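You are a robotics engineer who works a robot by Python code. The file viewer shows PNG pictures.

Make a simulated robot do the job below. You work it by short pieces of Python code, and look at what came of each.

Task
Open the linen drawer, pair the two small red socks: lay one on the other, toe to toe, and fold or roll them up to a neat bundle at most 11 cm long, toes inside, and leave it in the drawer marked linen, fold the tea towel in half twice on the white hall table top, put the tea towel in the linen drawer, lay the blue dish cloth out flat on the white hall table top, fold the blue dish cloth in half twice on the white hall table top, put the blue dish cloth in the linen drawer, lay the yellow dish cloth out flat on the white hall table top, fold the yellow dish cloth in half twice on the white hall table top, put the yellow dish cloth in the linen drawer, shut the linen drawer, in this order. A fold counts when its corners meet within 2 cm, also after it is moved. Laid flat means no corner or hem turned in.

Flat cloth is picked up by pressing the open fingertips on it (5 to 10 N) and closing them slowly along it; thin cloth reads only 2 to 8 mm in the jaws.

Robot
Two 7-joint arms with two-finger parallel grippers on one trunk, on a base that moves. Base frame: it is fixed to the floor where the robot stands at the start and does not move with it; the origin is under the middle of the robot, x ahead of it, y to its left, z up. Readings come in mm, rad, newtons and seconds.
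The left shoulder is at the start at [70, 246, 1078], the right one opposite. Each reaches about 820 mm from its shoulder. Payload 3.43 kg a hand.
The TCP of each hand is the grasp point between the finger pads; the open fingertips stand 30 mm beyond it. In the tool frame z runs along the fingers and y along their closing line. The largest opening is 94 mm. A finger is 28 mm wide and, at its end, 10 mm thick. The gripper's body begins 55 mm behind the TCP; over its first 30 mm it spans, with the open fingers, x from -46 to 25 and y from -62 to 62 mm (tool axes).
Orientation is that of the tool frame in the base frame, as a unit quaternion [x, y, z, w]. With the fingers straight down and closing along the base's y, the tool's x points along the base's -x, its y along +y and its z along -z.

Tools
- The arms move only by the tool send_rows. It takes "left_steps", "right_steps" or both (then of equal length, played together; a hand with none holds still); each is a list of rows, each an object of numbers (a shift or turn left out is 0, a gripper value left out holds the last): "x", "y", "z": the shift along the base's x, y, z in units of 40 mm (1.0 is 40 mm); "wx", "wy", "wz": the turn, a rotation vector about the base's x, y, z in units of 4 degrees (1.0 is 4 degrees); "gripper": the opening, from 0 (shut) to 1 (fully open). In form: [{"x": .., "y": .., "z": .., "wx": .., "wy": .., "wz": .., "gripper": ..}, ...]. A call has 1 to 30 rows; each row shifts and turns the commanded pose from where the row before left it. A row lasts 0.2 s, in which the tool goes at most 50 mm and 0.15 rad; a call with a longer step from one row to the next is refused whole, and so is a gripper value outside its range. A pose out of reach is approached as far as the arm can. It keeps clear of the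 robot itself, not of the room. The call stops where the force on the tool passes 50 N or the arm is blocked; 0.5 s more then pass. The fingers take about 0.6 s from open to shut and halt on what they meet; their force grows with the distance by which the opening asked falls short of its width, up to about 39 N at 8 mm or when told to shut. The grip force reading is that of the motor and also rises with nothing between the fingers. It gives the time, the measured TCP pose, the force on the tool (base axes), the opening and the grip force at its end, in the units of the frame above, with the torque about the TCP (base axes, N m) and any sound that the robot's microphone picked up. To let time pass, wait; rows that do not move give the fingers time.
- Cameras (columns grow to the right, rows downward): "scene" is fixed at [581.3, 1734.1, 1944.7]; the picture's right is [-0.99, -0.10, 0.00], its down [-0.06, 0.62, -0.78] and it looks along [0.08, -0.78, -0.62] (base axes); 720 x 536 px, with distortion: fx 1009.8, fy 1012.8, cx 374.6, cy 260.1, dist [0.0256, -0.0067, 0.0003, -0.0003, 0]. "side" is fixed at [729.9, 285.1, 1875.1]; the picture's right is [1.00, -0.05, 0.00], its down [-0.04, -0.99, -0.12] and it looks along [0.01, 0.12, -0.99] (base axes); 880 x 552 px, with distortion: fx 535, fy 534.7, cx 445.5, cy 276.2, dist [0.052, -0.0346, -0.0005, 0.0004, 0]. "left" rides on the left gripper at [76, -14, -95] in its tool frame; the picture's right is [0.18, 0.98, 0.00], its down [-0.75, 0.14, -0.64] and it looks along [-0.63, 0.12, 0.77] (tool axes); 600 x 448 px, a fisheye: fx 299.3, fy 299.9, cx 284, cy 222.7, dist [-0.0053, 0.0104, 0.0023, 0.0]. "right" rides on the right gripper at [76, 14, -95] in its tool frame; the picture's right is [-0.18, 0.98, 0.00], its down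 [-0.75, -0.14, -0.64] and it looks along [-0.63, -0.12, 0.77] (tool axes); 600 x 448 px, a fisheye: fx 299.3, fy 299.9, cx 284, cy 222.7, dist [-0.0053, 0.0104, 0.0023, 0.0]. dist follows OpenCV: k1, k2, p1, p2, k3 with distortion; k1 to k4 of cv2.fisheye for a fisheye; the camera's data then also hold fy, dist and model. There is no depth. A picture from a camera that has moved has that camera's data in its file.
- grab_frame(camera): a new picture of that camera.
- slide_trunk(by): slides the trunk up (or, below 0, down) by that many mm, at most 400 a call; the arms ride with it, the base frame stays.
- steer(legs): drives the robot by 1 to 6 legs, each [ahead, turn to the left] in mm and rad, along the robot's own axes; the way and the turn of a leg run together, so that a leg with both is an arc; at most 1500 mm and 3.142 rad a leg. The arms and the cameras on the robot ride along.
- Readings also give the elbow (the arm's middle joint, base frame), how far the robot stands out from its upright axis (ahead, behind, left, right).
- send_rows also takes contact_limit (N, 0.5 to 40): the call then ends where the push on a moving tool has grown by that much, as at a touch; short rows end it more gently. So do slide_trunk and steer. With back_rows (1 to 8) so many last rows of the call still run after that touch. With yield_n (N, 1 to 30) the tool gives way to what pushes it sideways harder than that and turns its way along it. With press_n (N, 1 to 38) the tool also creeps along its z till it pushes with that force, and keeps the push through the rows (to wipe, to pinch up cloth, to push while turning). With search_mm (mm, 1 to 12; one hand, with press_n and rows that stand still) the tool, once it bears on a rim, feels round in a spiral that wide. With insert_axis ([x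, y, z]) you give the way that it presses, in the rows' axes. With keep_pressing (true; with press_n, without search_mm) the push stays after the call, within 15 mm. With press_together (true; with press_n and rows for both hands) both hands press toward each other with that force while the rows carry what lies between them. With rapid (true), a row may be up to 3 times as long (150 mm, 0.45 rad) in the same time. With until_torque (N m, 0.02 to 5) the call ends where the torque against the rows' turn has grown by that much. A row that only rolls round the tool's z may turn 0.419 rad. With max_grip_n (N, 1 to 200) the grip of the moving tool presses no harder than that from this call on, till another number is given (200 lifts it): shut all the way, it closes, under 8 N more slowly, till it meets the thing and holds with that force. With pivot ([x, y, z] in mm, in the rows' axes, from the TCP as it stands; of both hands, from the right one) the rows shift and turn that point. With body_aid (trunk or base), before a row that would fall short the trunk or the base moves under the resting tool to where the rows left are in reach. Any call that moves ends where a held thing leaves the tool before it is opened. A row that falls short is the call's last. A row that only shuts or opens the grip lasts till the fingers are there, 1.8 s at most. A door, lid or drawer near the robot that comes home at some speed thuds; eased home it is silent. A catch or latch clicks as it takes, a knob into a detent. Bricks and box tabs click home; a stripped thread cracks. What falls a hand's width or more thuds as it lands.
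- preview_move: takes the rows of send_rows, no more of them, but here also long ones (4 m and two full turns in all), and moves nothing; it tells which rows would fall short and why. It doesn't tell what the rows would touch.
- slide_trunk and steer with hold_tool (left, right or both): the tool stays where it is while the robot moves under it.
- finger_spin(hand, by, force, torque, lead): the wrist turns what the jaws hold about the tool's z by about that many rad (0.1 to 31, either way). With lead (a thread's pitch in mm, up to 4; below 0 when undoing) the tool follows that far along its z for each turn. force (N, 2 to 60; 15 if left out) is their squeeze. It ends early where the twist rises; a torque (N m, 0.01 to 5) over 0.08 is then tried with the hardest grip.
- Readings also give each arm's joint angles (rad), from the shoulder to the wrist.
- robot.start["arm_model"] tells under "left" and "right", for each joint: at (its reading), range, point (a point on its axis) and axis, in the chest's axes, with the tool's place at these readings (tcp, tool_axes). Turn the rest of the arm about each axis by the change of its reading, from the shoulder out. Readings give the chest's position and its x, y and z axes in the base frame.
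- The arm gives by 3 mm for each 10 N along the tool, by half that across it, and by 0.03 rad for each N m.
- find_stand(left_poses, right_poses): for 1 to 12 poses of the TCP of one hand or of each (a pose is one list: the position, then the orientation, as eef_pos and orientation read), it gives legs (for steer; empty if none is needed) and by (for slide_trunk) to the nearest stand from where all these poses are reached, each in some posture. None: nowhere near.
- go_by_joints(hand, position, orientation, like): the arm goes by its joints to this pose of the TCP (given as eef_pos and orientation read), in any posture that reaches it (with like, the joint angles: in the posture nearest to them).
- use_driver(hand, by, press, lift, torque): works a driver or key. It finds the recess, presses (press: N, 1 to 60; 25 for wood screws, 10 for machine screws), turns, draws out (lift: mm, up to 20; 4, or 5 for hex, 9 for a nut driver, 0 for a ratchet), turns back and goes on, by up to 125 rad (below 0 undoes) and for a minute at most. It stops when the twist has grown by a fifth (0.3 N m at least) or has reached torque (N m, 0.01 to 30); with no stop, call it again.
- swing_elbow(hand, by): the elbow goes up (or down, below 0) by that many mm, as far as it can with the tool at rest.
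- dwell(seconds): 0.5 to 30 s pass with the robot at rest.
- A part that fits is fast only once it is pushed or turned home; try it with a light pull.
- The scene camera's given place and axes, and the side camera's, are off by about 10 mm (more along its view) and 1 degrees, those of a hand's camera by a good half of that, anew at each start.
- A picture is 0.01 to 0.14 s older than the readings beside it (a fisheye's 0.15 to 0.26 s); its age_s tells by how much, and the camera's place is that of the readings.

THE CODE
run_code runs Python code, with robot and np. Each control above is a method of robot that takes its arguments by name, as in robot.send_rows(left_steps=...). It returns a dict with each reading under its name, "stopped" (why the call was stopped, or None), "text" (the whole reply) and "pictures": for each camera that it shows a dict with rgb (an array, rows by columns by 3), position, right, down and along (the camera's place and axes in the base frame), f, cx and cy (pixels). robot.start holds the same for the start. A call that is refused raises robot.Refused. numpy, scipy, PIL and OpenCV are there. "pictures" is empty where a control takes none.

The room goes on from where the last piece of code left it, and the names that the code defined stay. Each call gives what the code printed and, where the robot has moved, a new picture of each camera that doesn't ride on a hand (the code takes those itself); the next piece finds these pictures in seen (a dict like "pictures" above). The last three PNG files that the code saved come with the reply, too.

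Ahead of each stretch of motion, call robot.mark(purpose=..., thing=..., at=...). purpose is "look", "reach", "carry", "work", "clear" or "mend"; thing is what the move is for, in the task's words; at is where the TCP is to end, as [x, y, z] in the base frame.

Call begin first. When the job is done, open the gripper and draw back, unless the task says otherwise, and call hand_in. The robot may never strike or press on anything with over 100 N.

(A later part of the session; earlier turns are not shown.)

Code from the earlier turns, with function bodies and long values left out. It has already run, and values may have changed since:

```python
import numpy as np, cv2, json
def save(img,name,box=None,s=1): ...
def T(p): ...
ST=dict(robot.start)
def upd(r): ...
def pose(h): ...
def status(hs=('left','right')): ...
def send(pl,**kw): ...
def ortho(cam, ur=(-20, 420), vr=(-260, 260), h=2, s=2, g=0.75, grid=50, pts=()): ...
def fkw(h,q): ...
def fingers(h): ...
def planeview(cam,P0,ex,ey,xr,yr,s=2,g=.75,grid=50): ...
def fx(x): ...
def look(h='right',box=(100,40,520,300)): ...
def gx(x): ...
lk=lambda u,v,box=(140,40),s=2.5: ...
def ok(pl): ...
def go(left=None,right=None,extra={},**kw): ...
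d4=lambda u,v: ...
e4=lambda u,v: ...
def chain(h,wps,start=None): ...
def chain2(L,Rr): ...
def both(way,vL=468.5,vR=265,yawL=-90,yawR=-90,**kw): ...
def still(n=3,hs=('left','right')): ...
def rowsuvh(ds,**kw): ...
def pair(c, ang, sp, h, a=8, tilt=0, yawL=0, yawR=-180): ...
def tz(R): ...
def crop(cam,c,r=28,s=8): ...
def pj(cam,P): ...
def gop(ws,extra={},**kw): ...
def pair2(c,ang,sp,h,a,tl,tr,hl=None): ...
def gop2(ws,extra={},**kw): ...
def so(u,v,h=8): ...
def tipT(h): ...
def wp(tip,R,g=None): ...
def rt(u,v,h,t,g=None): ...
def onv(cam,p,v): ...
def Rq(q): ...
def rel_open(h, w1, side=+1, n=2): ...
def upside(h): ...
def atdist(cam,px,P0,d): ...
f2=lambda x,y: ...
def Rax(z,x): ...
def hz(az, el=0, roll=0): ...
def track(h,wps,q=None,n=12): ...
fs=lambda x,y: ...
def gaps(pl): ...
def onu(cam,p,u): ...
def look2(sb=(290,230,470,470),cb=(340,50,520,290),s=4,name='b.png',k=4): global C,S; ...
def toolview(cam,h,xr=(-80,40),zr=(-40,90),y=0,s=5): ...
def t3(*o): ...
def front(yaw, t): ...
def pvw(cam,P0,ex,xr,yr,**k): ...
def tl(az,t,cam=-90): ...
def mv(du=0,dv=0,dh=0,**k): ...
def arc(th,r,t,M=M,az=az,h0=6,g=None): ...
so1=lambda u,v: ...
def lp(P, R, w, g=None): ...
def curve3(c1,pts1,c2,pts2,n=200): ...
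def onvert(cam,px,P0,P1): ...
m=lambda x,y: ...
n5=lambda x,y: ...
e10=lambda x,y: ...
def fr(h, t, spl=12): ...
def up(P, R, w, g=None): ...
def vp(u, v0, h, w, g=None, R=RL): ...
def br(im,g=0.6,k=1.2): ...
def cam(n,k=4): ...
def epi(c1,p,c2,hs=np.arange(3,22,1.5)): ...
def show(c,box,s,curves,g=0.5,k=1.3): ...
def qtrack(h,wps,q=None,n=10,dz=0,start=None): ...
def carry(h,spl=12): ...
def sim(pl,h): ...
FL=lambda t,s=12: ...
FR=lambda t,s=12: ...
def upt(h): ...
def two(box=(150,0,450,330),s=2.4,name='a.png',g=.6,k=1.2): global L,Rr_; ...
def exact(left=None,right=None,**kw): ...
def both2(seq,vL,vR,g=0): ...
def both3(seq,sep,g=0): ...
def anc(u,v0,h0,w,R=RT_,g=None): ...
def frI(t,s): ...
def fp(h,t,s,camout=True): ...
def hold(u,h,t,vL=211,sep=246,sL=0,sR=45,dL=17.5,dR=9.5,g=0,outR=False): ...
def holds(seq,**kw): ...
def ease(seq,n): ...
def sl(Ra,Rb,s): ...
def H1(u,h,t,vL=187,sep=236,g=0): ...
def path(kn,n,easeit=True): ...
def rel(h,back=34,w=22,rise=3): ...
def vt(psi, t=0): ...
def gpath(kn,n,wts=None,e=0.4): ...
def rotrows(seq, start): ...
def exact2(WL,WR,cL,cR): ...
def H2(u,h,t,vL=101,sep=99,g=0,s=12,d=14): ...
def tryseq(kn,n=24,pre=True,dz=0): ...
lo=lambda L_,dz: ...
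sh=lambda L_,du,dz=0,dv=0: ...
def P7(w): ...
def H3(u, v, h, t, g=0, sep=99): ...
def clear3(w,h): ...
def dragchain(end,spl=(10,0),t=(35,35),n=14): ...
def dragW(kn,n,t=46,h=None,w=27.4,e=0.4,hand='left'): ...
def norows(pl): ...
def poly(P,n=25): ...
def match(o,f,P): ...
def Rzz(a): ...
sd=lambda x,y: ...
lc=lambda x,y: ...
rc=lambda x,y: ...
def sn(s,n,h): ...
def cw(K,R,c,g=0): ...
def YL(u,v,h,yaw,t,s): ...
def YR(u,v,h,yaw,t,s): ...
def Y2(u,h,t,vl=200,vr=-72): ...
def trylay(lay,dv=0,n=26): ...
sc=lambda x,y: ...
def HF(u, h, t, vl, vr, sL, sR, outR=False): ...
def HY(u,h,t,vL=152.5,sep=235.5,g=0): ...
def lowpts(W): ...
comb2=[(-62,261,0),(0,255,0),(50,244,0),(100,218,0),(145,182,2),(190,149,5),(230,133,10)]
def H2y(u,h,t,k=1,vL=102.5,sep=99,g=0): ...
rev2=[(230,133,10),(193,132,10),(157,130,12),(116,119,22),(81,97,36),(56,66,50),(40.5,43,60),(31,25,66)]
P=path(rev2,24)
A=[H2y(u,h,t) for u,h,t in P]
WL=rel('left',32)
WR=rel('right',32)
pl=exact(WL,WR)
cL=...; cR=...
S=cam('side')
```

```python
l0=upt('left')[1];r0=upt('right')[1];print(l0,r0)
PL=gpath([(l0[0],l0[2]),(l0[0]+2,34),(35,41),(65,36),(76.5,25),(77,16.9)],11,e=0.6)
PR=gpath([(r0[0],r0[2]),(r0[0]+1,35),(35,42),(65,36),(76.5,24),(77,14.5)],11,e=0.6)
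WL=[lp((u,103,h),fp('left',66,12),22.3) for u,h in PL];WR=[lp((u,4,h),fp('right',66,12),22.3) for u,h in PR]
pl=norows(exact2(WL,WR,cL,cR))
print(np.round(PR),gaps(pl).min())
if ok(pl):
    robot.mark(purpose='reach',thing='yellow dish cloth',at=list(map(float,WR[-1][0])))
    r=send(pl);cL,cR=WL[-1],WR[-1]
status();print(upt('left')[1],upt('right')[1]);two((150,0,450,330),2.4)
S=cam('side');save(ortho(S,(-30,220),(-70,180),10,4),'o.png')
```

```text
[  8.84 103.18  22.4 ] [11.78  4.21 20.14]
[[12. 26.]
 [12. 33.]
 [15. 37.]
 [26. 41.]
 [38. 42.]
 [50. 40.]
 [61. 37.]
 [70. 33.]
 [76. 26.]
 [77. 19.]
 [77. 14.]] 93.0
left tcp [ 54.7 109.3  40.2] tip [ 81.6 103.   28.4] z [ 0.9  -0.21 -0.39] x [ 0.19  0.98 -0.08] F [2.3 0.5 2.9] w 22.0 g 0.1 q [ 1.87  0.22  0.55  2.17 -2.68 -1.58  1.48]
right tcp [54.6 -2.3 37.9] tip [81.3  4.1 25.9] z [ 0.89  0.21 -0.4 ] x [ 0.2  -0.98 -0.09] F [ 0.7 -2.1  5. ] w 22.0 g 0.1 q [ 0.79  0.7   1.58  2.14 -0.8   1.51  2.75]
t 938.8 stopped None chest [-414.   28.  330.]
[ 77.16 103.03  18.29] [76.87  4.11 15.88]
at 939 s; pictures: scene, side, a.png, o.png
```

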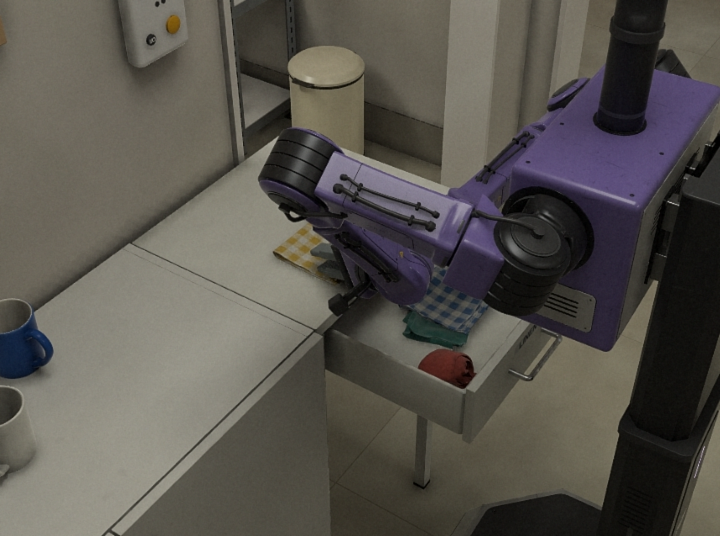

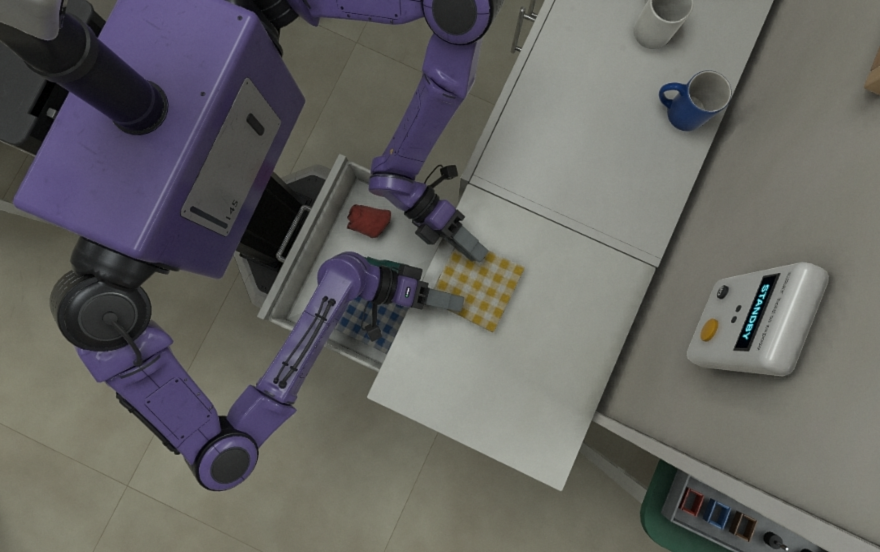

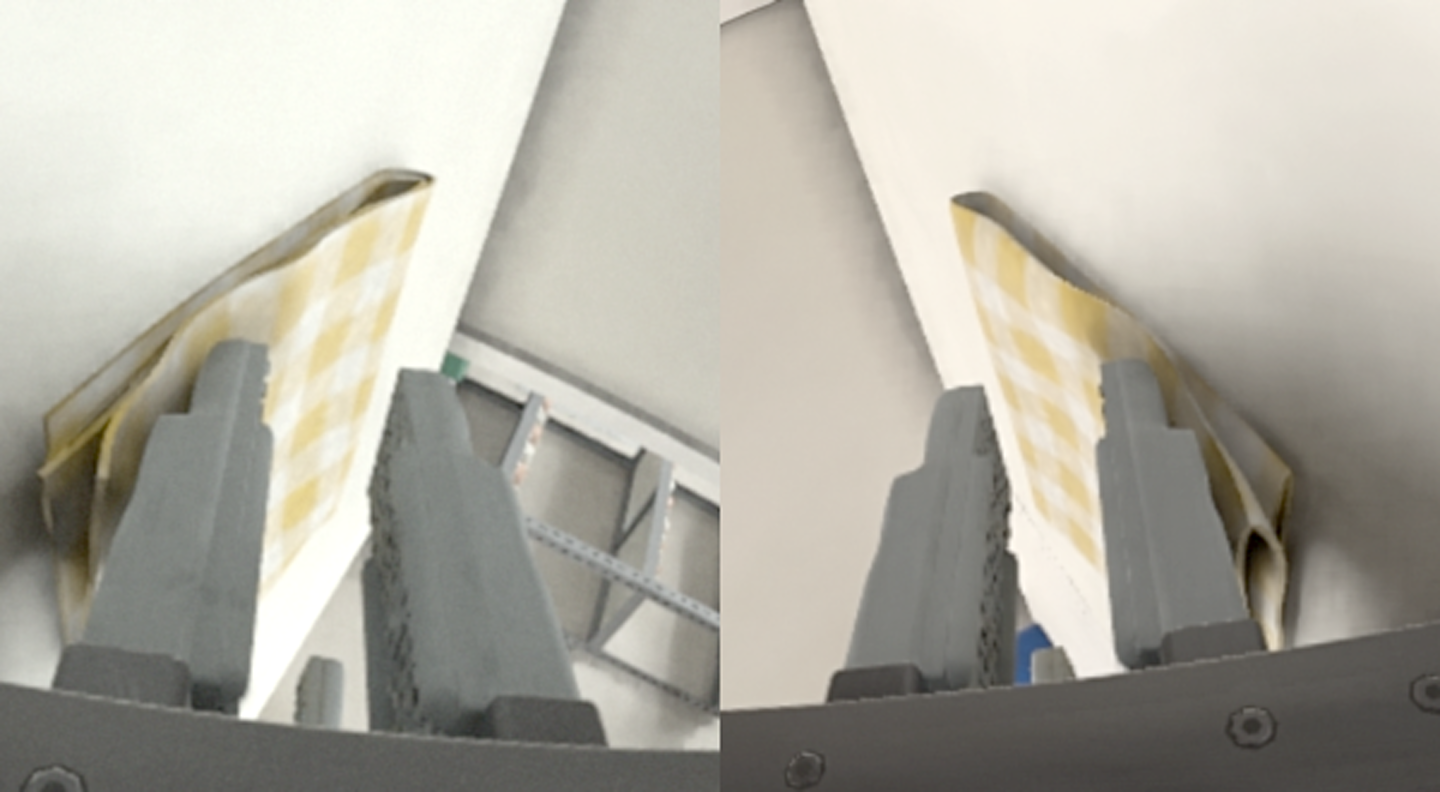

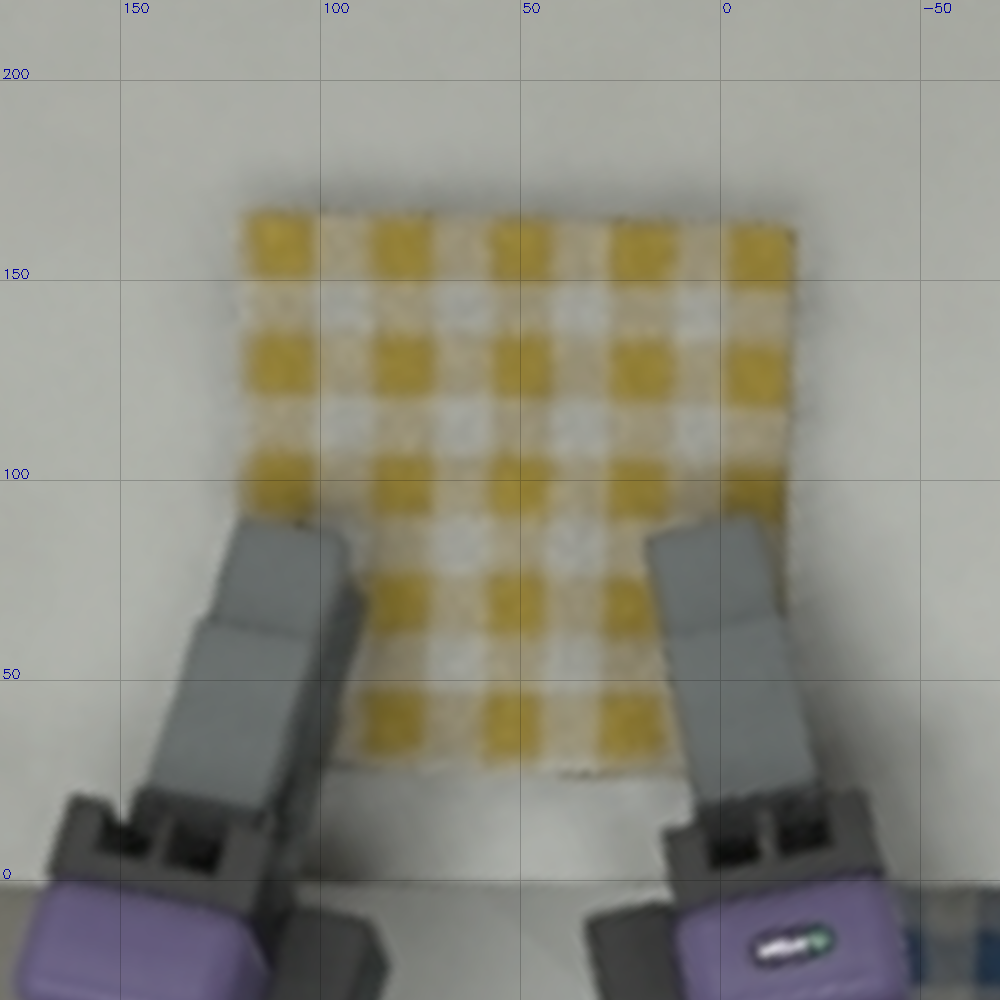

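```python
ss=[0,.04,.14,.28,.44,.6,.75,.88,.97,1]
WL=[lp((77-53.5*s,103-1*s,16.1),fp('left',66,12),22.3) for s in ss];WR=[lp((77-53*s,4-1*s,13.5),fp('right',66,12),22.3) for s in ss]
pl=norows(exact2(WL,WR,cL,cR))
if ok(pl):
    robot.mark(purpose='carry',thing='yellow dish cloth',at=list(map(float,WR[-1][0])))
    r=send(pl);cL,cR=WL[-1],WR[-1]
status();print(upt('left')[1],upt('right')[1]);two((100,0,500,380),1.9)
S=cam('side');save(ortho(S,(-70,180),(-70,180),10,4),'o.png')
```

```text
left tcp [  2.5 108.2  39.6] tip [ 29.4 101.9  27.9] z [ 0.9  -0.21 -0.39] x [ 0.19  0.98 -0.08] F [4.1 0.9 5.7] w 21.6 g 0.0 q [ 1.8   0.25  0.57  2.3  -2.62 -1.81  1.53]
right tcp [ 2.4 -3.4 37.4] tip [29.2  3.  25.6] z [ 0.9   0.21 -0.39] x [ 0.19 -0.98 -0.09] F [ 2.2 -2.8  7.7] w 21.6 g 0.0 q [ 0.72  0.72  1.53  2.26 -0.97  1.65  2.7 ]
t 941.2 stopped None chest [-414.   28.  329.]
[ 25.06 101.98  17.96] [24.86  2.96 15.7 ]
at 941 s; pictures: scene, side, a.png, o.png
```

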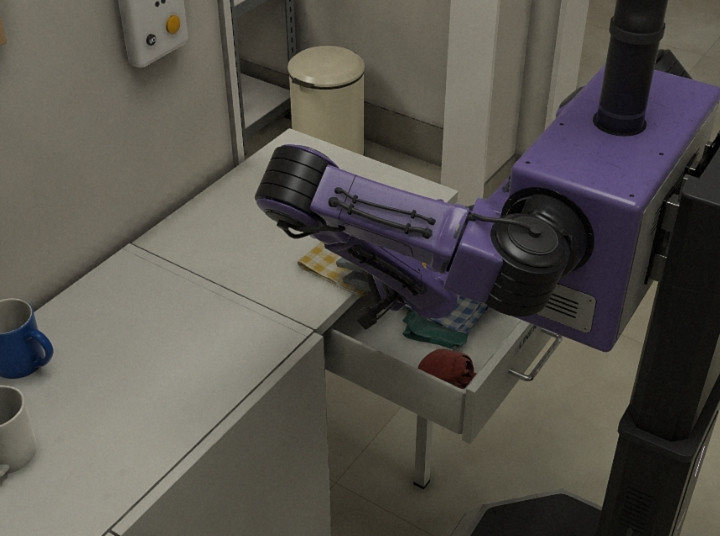

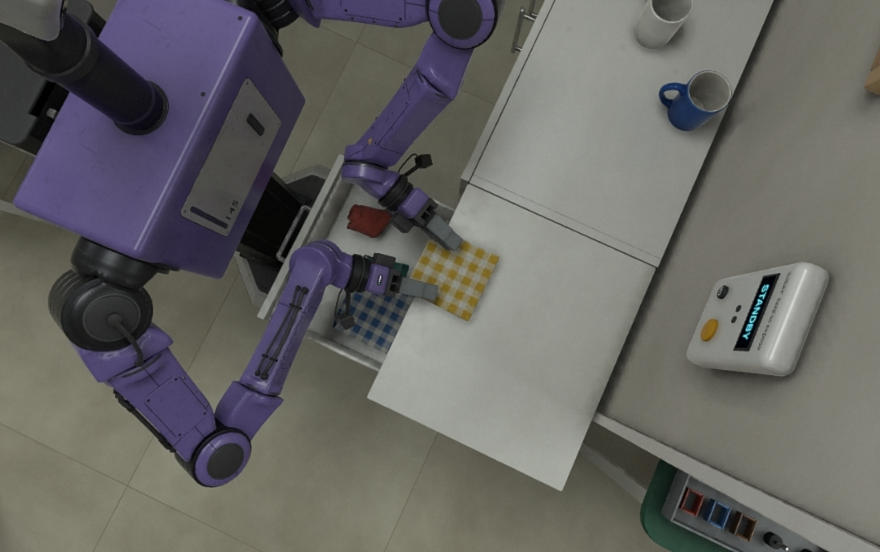

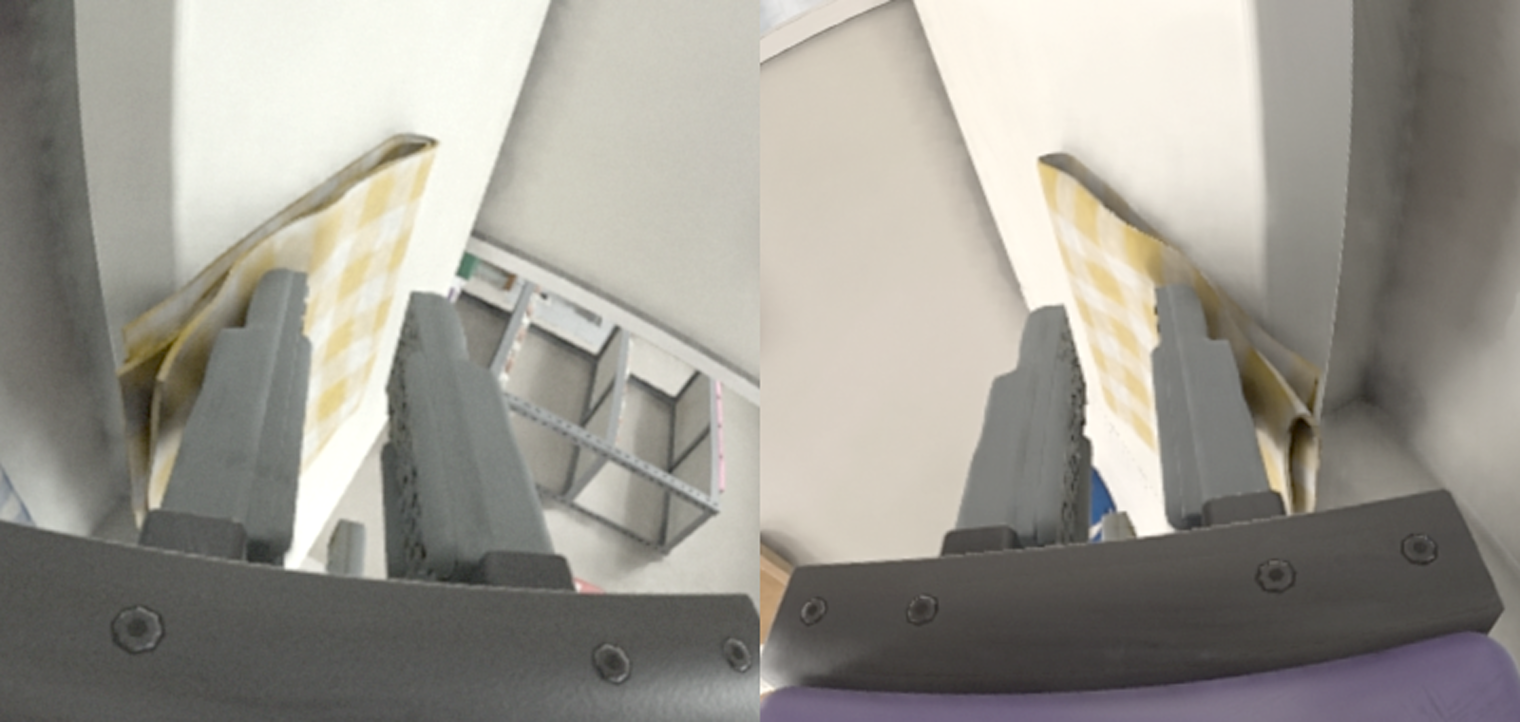

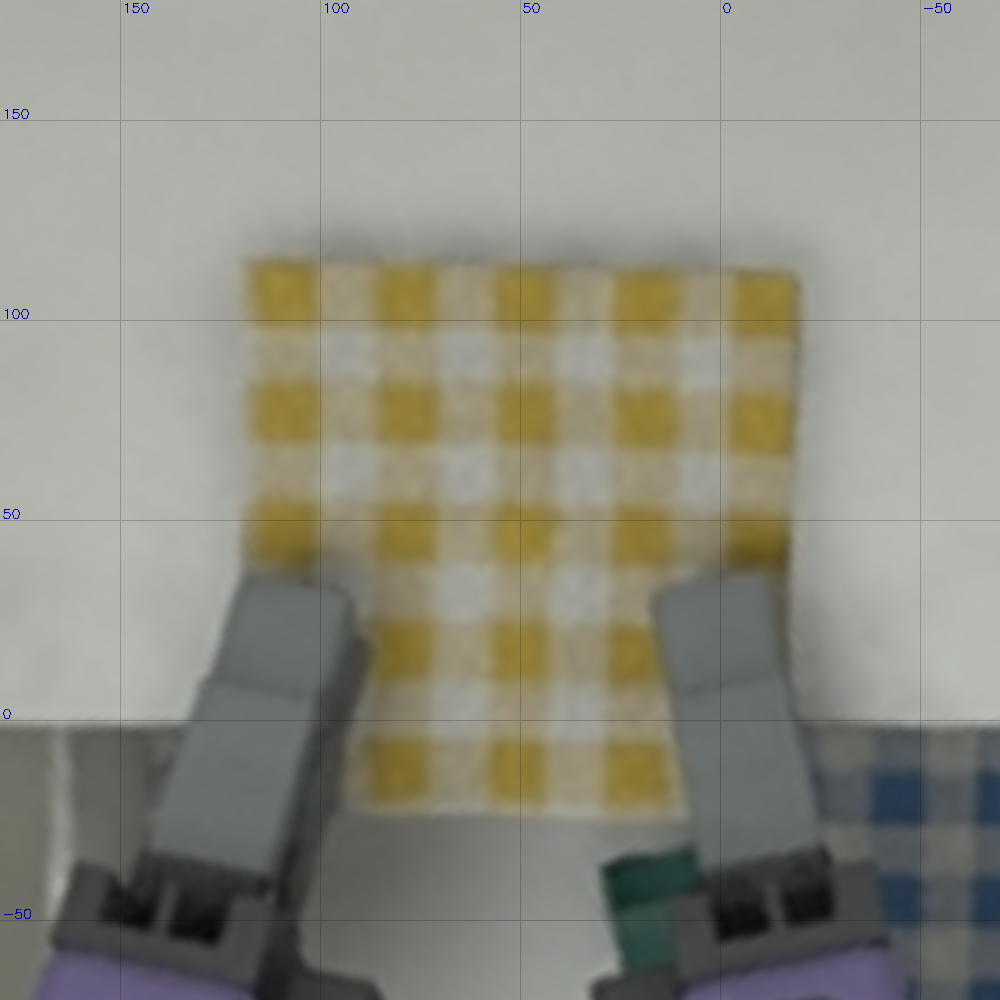

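```python
SL,SR=30,4
tl=T(cL[0]+30*cL[1][:,2]);tr=T(cR[0]+30*cR[1][:,2]);print(tl,tr)
gl,gr=H3(-35,101.5,6.5,73,42,sep=91);fl=T(gl[0]+30*gl[1][:,2]);print(fl)
knR=[(*tr,66,12,22.3),(27.5,3,36,66,12,22.3),(8,4,48,66,11,26),(-22,7,50,68,8,34),(-38,10,32,71,5,41),(-38,10.5,13,73,4,42),(-35,10.5,6.5,73,4,42)]
knL=[(*tl,66,12,22.3),(27.5,102,38,66,13,22.3),(6,102,47,66,17,26),(-26,102,48,68,24,34),(-44,101.7,31,71,29,41),(-44,101.5,14,73,30,42),(*fl,73,30,42)]
n=15
PR=gpath(knR,n,(1,1,1,1,0,0),0.5);PL=gpath(knL,n,(1,1,1,1,0,0),0.5)
WR=[wp((u,v,h),fp('right',t,s),g) for u,v,h,t,s,g in PR];WL=[wp((u,v,h),fp('left',t,s),g) for u,v,h,t,s,g in PL]
pl=exact2(WL,WR,cL,cR)
print(lowpts(WR));print(lowpts(WL));print(gaps(pl));print(ok(pl))
tra=[(-3.8,101.5,5.8,73),(-3.5,101.5,17,70),(12,101.5,46,51),(22,101.5,82,27),(4,101.5,114,9),(-30,95,124,4),(-42,50,106,5),(-40,-8,72,10),(-30,-30,37,19),(-22,-30,11,25),(-22,-30,-5,27),(-50,-30,-23,28),(-84,-30,-52,28),(-104,-30,-76,29),(-113,-30,-89,30)]
A=[H3(u,v,h,t,0,sep=91) for u,v,h,t in tra]
print(chain2(WL[2::3]+[a[0] for a in A],WR[2::3]+[a[1] for a in A]))
```

```text
[ 28.04 102.    26.29] [28.54  3.   23.69]
[-40.76 101.5    8.26]
[(26, 8), (26, 14), (24, 19), (16, 23), (7, 26), (-3, 26), (-14, 26), (-24, 25), (-33, 20), (-41, 11), (-44, 2), (-43, -6), (-43, -14), (-43, -19), (-40, -23)]
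[(26, 11), (26, 16), (24, 20), (16, 23), (6, 24), (-4, 24), (-14, 23), (-23, 21), (-32, 19), (-40, 10), (-44, 1), (-44, -7), (-44, -14), (-43, -20), (-40, -23)]
[94. 94. 94. 94. 95. 95. 95. 95. 95. 95. 95. 95. 95. 95. 95.]
True
left hand would fall short: row 8, 9, 10, 11, 12, 13, 14, 15, 16, 17, 18 (row 8: the arm would meet the robot's body; short by 20.0 mm and 0.14 rad; another posture of the arm reaches the last pose; with body_aid the robot looks for a place from which the rows are in reach)
at 941 s; pictures: scene, side
```

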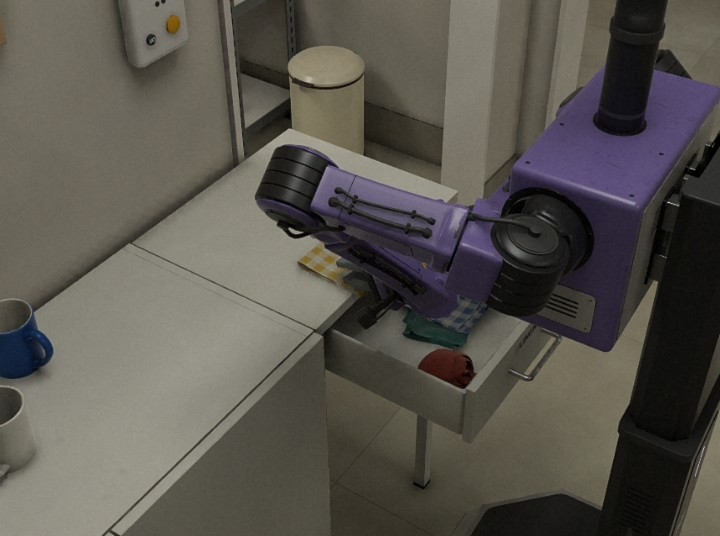

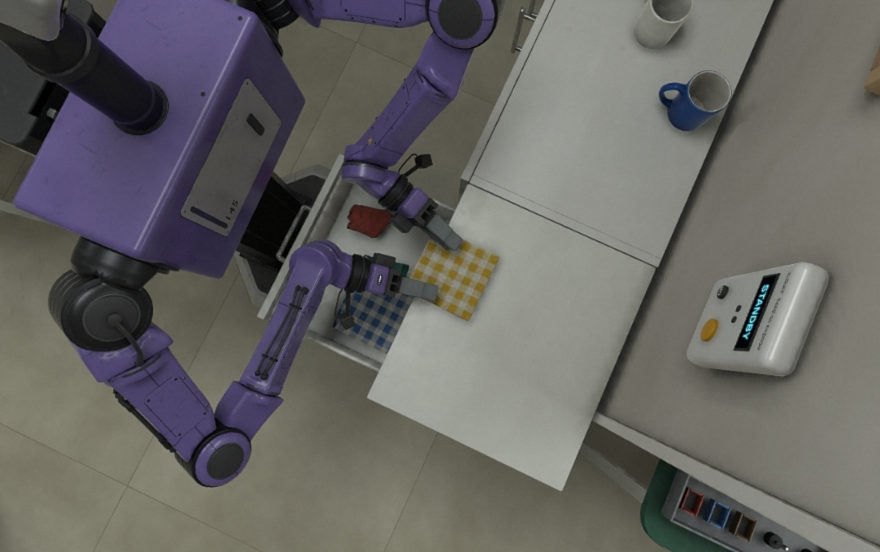

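```python
def prepath(SL_,SR_,sep=91,n=15):
    global SL,SR
    SL,SR=SL_,SR_
    gl,gr=H3(-35,101.5,6.5,73,42,sep=sep);fl=T(gl[0]+30*gl[1][:,2]);du=fl[0]+40.8
    fL=lambda k:12+(SL-12)*k;fR=lambda k:12+(SR-12)*k
    knR=[(*tr,66,12,22.3),(27.5,3,36,66,12,22.3),(8,4,48,66,fR(.12),26),(-22,7,50,68,fR(.5),34),(-38,10,32,71,fR(.9),41),(-38,10.5,13,73,SR,42),(-35,10.5,6.5,73,SR,42)]
    knL=[(*tl,66,12,22.3),(27.5,102,38,66,fL(.05),22.3),(6,102,47,66,fL(.28),26),(-26,102,48,68,fL(.66),34),(-44+du,101.7,31,71,fL(.95),41),(-44+du,101.5,14,73,SL,42),(*fl,73,SL,42)]
    PR=gpath(knR,n,(1,1,1,1,0,0),0.5);PL=gpath(knL,n,(1,1,1,1,0,0),0.5)
    return [wp((u,v,h),fp('left',t,s),g) for u,v,h,t,s,g in PL],[wp((u,v,h),fp('right',t,s),g) for u,v,h,t,s,g in PR]
for a,b in [(18,12),(20,10),(22,8),(25,6),(28,4),(30,4),(33,4),(36,2),(40,0)]:
    WL,WR=prepath(a,b)
    A=[H3(u,v,h,t,0,sep=91) for u,v,h,t in tra]
    print(a,b,gaps(exact2(WL,WR,cL,cR)).min(),chain2(WL[1::2]+[WL[-1]]+[x[0] for x in A],WR[1::2]+[WR[-1]]+[x[1] for x in A])[:330])
```

```text
18 12 88.0 left hand would fall short: row 16, 17, 18, 19, 20, 21, 22, 23 (row 16: the arm would meet the robot's body; short by 11.0 mm and 0.017 rad; another posture of the arm reaches the last pose; with body_aid the robot looks for a place from which the rows are in reach)
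right hand would fall short: row 20, 21 (row 20: joint 4 at its
20 10 90.0 left hand would fall short: row 17, 18, 19, 20, 21, 22, 23 (row 17: the arm would meet the robot's body; short by 32.0 mm and 0.105 rad; another posture of the arm reaches the last pose; with body_aid the robot looks for a place from which the rows are in reach)
right hand would fall short: row 20, 21 (row 20: joint 4 at its end
22 8 91.0 right hand would fall short: row 21 (row 21: joint 4 at its end (1 is at the shoulder); short by 45.0 mm and 0.0 rad; another posture of the arm reaches the last pose; with body_aid the robot looks for a place from which the rows are in reach)
25 6 93.0 left hand would fall short: row 11, 12, 13, 14, 15, 16, 17, 18, 19 (row 11: the arm would meet the robot's body; short by 8.0 mm and 0.07 rad; another posture of the arm reaches the last pose; with body_aid the robot looks for a place from which the rows are in reach)
right hand would fall short: row 21 (row 21: joint 4 at its e
28 4 94.0 left hand would fall short: row 11, 12, 13, 14, 15, 16, 17, 18, 19, 20 (row 11: joint 5 at its end (1 is at the shoulder); short by 15.0 mm and 0.122 rad; another posture of the arm reaches the last pose; with body_aid the robot looks for a place from which the rows are in reach)
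30 4 94.0 left hand would fall short: row 11, 12, 13, 14, 15, 16, 17, 18, 19, 20, 21 (row 11: the arm would meet the robot's body; short by 20.0 mm and 0.14 rad; another posture of the arm reaches the last pose; with body_aid the robot looks for a place from which the rows are in reach)
33 4 94.0 left hand would fall short: row 11, 12, 13, 14, 15, 16, 17, 18, 19, 20, 21, 22 (row 11: the arm would meet the robot's body; short by 27.0 mm and 0.209 rad; another posture of the arm reaches the last pose; with body_aid the robot looks for a place from which the rows are in reach)
36 2 94.0 left hand would fall short: row 11, 12, 13, 14, 15, 16, 17, 18, 19, 20, 21, 22, 23 (row 11: the arm would meet the robot's body; short by 33.0 mm and 0.262 rad; another posture of the arm reaches the last pose; with body_aid the robot looks for a place from which the rows are in reach)
40 0 94.0 left hand would fall short: row 11, 12, 13, 14, 15, 16, 17, 18, 19, 20, 21, 22, 23 (row 11: the arm would meet the robot's body; short by 41.0 mm and 0.314 rad; another posture of the arm reaches the last pose; with body_aid the robot looks for a place from which the rows are in reach)
at 941 s; pictures: scene, side
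```

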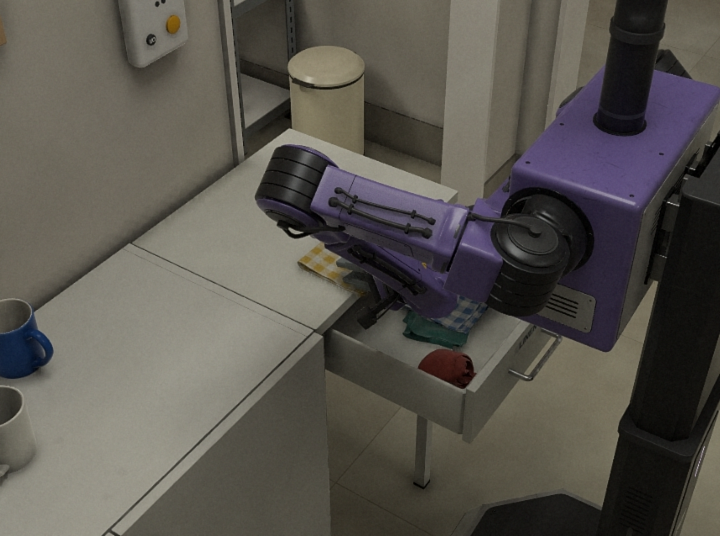

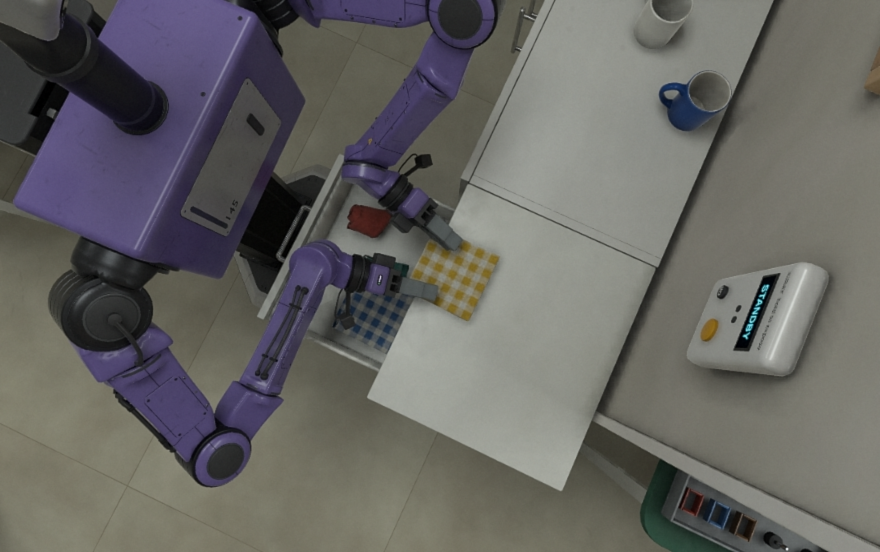

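```python
print(ST['left_elbow'] if 'left_elbow' in ST else [k for k in ST.keys()])
def shiftW(W,dz): return [(w[0]-np.array([0,0,dz]),w[1],None) for w in W]
def short(t):
    import re
    return ' | '.join(re.sub(r'; another.*|; with body.*','',l)[:150] for l in t.split('\n'))
VL3,SEP3=103.5,93
def prepath(SL_,SR_,n=15):
    global SL,SR
    SL,SR=SL_,SR_
    gl,gr=H3(-35,VL3,6.5,73,42,sep=SEP3);fl=T(gl[0]+30*gl[1][:,2]);du=fl[0]+40.8
    fL=lambda k:12+(SL-12)*k;fR=lambda k:12+(SR-12)*k
    knR=[(*tr,66,12,22.3),(27.5,3,36,66,12,22.3),(8,4,48,66,fR(.12),26),(-22,7,50,68,fR(.5),34),(-38,10,32,71,fR(.9),41),(-38,10.5,13,73,SR,42),(-35,10.5,6.5,73,SR,42)]
    knL=[(*tl,66,12,22.3),(27.5,102,38,66,fL(.05),22.3),(6,102.3,47,66,fL(.28),26),(-26,103,48,68,fL(.66),34),(-44+du,VL3,31,71,fL(.95),41),(-44+du,VL3,14,73,SL,42),(*fl,73,SL,42)]
    PR=gpath(knR,n,(1,1,1,1,0,0),0.5);PL=gpath(knL,n,(1,1,1,1,0,0),0.5)
    return [wp((u,v,h),fp('left',t,s),g) for u,v,h,t,s,g in PL],[wp((u,v,h),fp('right',t,s),g) for u,v,h,t,s,g in PR]
for dz in (25,50,75):
  for a,b in [(14,16),(18,12),(20,10),(22,8),(25,6),(30,4)]:
    WL,WR=prepath(a,b)
    A=[H3(u,v+2,h,t,0,sep=SEP3) for u,v,h,t in tra]
    print(dz,a,b,gaps(exact2(WL,WR,cL,cR)).min(),short(chain2(shiftW(WL[3::2]+[WL[-1]]+[x[0] for x in A],dz),shiftW(WR[3::2]+[WR[-1]]+[x[1] for x in A],dz))))
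```

```text
[776.0, 715.0, 1216.9]
25 14 16 88.0 left hand would fall short: row 16 (row 16: the arm would meet the robot's body; short by 31.0 mm and 0.105 rad
25 18 12 90.0 left hand would fall short: row 15, 16, 17, 18, 19, 20, 21, 22 (row 15: the arm would meet the robot's body; short by 11.0 mm and 0.017 rad
25 20 10 92.0 every row is in reach
25 22 8 93.0 every row is in reach
25 25 6 93.0 left hand would fall short: row 10, 11, 12, 13, 14, 15, 16, 17, 18 (row 10: joint 5 at its end (1 is at the shoulder); short by 6.0 mm and 0.052 rad
25 30 4 94.0 left hand would fall short: row 10, 11, 12, 13, 14, 15, 16, 17, 18, 19, 20 (row 10: the arm would meet the robot's body; short by 18.0 mm and 0.14 rad
50 14 16 88.0 left hand would fall short: row 15, 16, 17, 18, 19, 20, 21, 22 (row 15: the arm would meet the robot's body; short by 66.0 mm and 0.087 rad
50 18 12 90.0 left hand would fall short: row 15, 16, 17, 18 (row 15: the arm would meet the robot's body; short by 22.0 mm and 0.035 rad
50 20 10 92.0 every row is in reach
50 22 8 93.0 left hand would fall short: row 11, 12, 13, 14 (row 11: joint 5 at its end (1 is at the shoulder); short by 44.0 mm and 0.384 rad
50 25 6 93.0 left hand would fall short: row 10, 11, 12, 13, 14, 15, 16, 17, 18 (row 10: the arm would meet the robot's body; short by 5.0 mm and 0.035 rad
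50 30 4 94.0 left hand would fall short: row 10, 11, 12, 13, 14, 15, 16, 17, 18, 19, 20 (row 10: joint 5 at its end (1 is at the shoulder); short by 16.0 mm and 0.
75 14 16 88.0 left hand would fall short: row 15, 16, 17, 18, 19, 20, 21, 22 (row 15: the arm would meet the robot's body; short by 66.0 mm and 0.087 rad
75 18 12 90.0 left hand would fall short: row 15 (row 15: the arm would meet the robot's body; short by 17.0 mm and 0.017 rad
75 20 10 92.0 every row is in reach
75 22 8 93.0 left hand would fall short: row 11, 12, 13, 14, 15, 16 (row 11: joint 5 at its end (1 is at the shoulder); short by 43.0 mm and 0.384 rad
75 25 6 93.0 left hand would fall short: row 11, 12, 13, 14, 15, 16, 17, 18 (row 11: joint 5 at its end (1 is at the shoulder); short by 51.0 mm and 0.436 rad
75 30 4 94.0 left hand would fall short: row 10, 11, 12, 13, 14, 15, 16, 17, 18, 19, 20, 21 (row 10: joint 2, 5 at its end (1 is at the shoulder); short by 14.0 mm
at 941 s; pictures: scene, side
```

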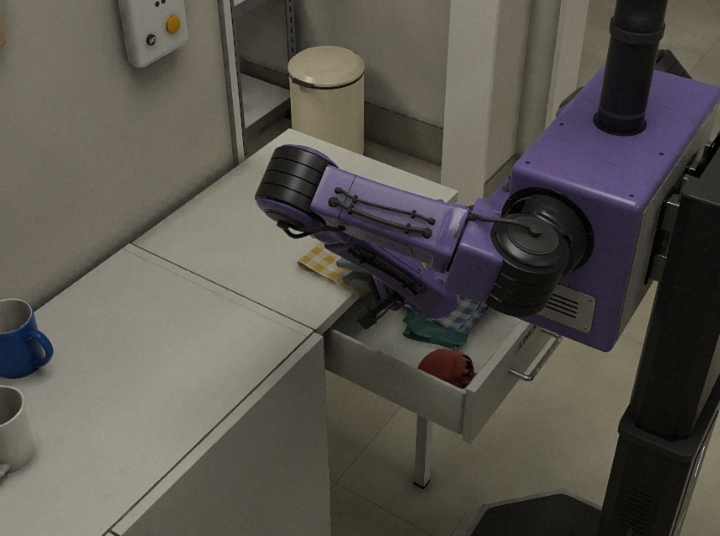

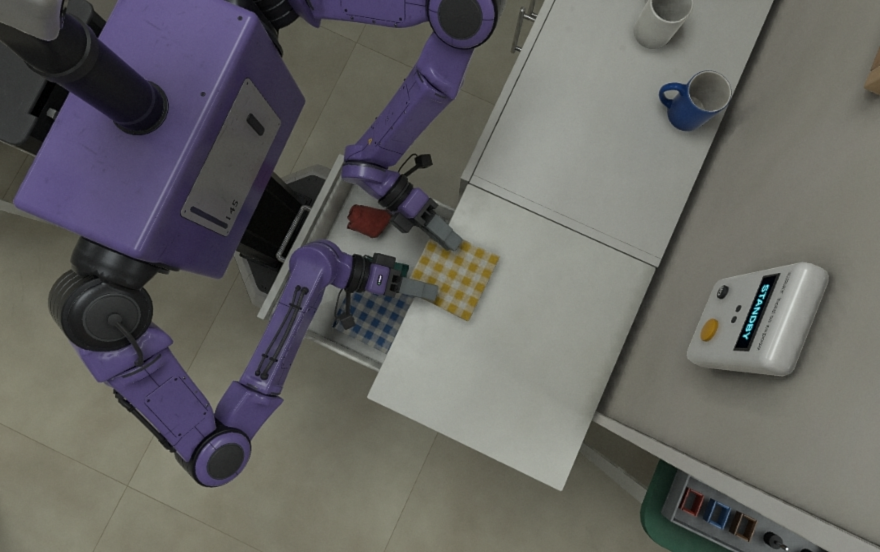

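```python
SL,SR=20,10
gl,gr=H3(-35,VL3,6.5,73,42,sep=SEP3);fl=T(gl[0]+30*gl[1][:,2]);print(fl)
robot.mark(purpose='reach',thing='yellow dish cloth',at=list(map(float,gr[0])))
r=upd(robot.slide_trunk(by=25));status()
tl=T(pose('left')[0]+30*pose('left')[1][:,2]);tr=T(pose('right')[0]+30*pose('right')[1][:,2])
knR=[(*tr,66,12,22.3),(5,4,52,66.5,11.7,26),(-22,7,50,68,11,34),(-38,10,32,71,10.3,41),(-38,10.5,13,73,10,42),(-35,10.5,6.5,73,10,42)]
knL=[(*tl,66,12,22.3),(4,102.3,53,66.5,14,26),(-24,103,49,68,17,34),(-40.5,VL3,32,71,19.4,41),(-40.5,VL3,14,73,20,42),(*fl,73,20,42)]
n=12
PR=gpath(knR,n,(1,1,1,1,0,0),0.5);PL=gpath(knL,n,(1,1,1,1,0,0),0.5)
WR=[wp((u,v,h),fp('right',t,s),g) for u,v,h,t,s,g in PR];WL=[wp((u,v,h),fp('left',t,s),g) for u,v,h,t,s,g in PL]
pl=exact(WL,WR)
print(lowpts(WR));print(lowpts(WL));print(gaps(pl))
A=[H3(u,v+(2 if v>90 else 6),h,t,0,sep=SEP3) for u,v,h,t in tra]
tt=chain2(WL[1::2]+[x[0] for x in A],WR[1::2]+[x[1] for x in A]);print(tt)
if ok(pl) and 'every row' in tt:
    r=send(pl);cL,cR=WL[-1],WR[-1]
status();two()
S=cam('side');save(ortho(S,(-70,180),(-70,180),10,4),'o.png')
```

```text
[-37.25 103.5    7.19]
left tcp [  1.6 108.4  63.2] tip [ 28.4 102.1  51.3] z [ 0.89 -0.21 -0.4 ] x [ 0.19  0.98 -0.08] F [ 2.  -0.6  0.2] w 22.3 g 0.0 q [ 1.8   0.25  0.57  2.3  -2.62 -1.8   1.53]
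right tcp [ 2.1 -3.5 61. ] tip [28.9  2.8 49. ] z [ 0.89  0.21 -0.4 ] x [ 0.19 -0.98 -0.09] F [ 0.4 -2.4  2.8] w 22.3 g 0.0 q [ 0.71  0.72  1.53  2.26 -0.97  1.65  2.7 ]
t 942.4 stopped None chest [-413.   28.  354.]
[(22, 29), (15, 30), (6, 30), (-4, 29), (-15, 27), (-26, 24), (-35, 17), (-42, 6), (-42, -4), (-42, -13), (-41, -19), (-39, -24)]
[(21, 31), (15, 31), (6, 31), (-4, 30), (-15, 27), (-25, 23), (-35, 16), (-42, 6), (-43, -4), (-42, -13), (-42, -19), (-39, -24)]
[94. 94. 94. 94. 93. 93. 92. 92. 92. 92. 92. 92.]
every row is in reach
left tcp [-63.6 113.4  15.3] tip [-36.7 103.3   7. ] z [ 0.9  -0.34 -0.28] x [ 0.32  0.94 -0.1 ] F [ 2.5  0.3 -0.1] w 40.3 g 0.0 q [ 1.6   0.04  0.36  2.25 -2.63 -2.24  1.93]
right tcp [-63.4   5.8  14.9] tip [-35.2  11.    6.2] z [ 0.94  0.17 -0.29] x [ 0.17 -0.98 -0.05] F [ 0.6 -2.7  4.3] w 40.3 g 0.1 q [ 0.56  0.61  1.37  2.14 -1.43  1.84  2.72]
t 945.4 stopped None chest [-413.   28.  353.]
at 945 s; pictures: scene, side, a.png, o.png
```

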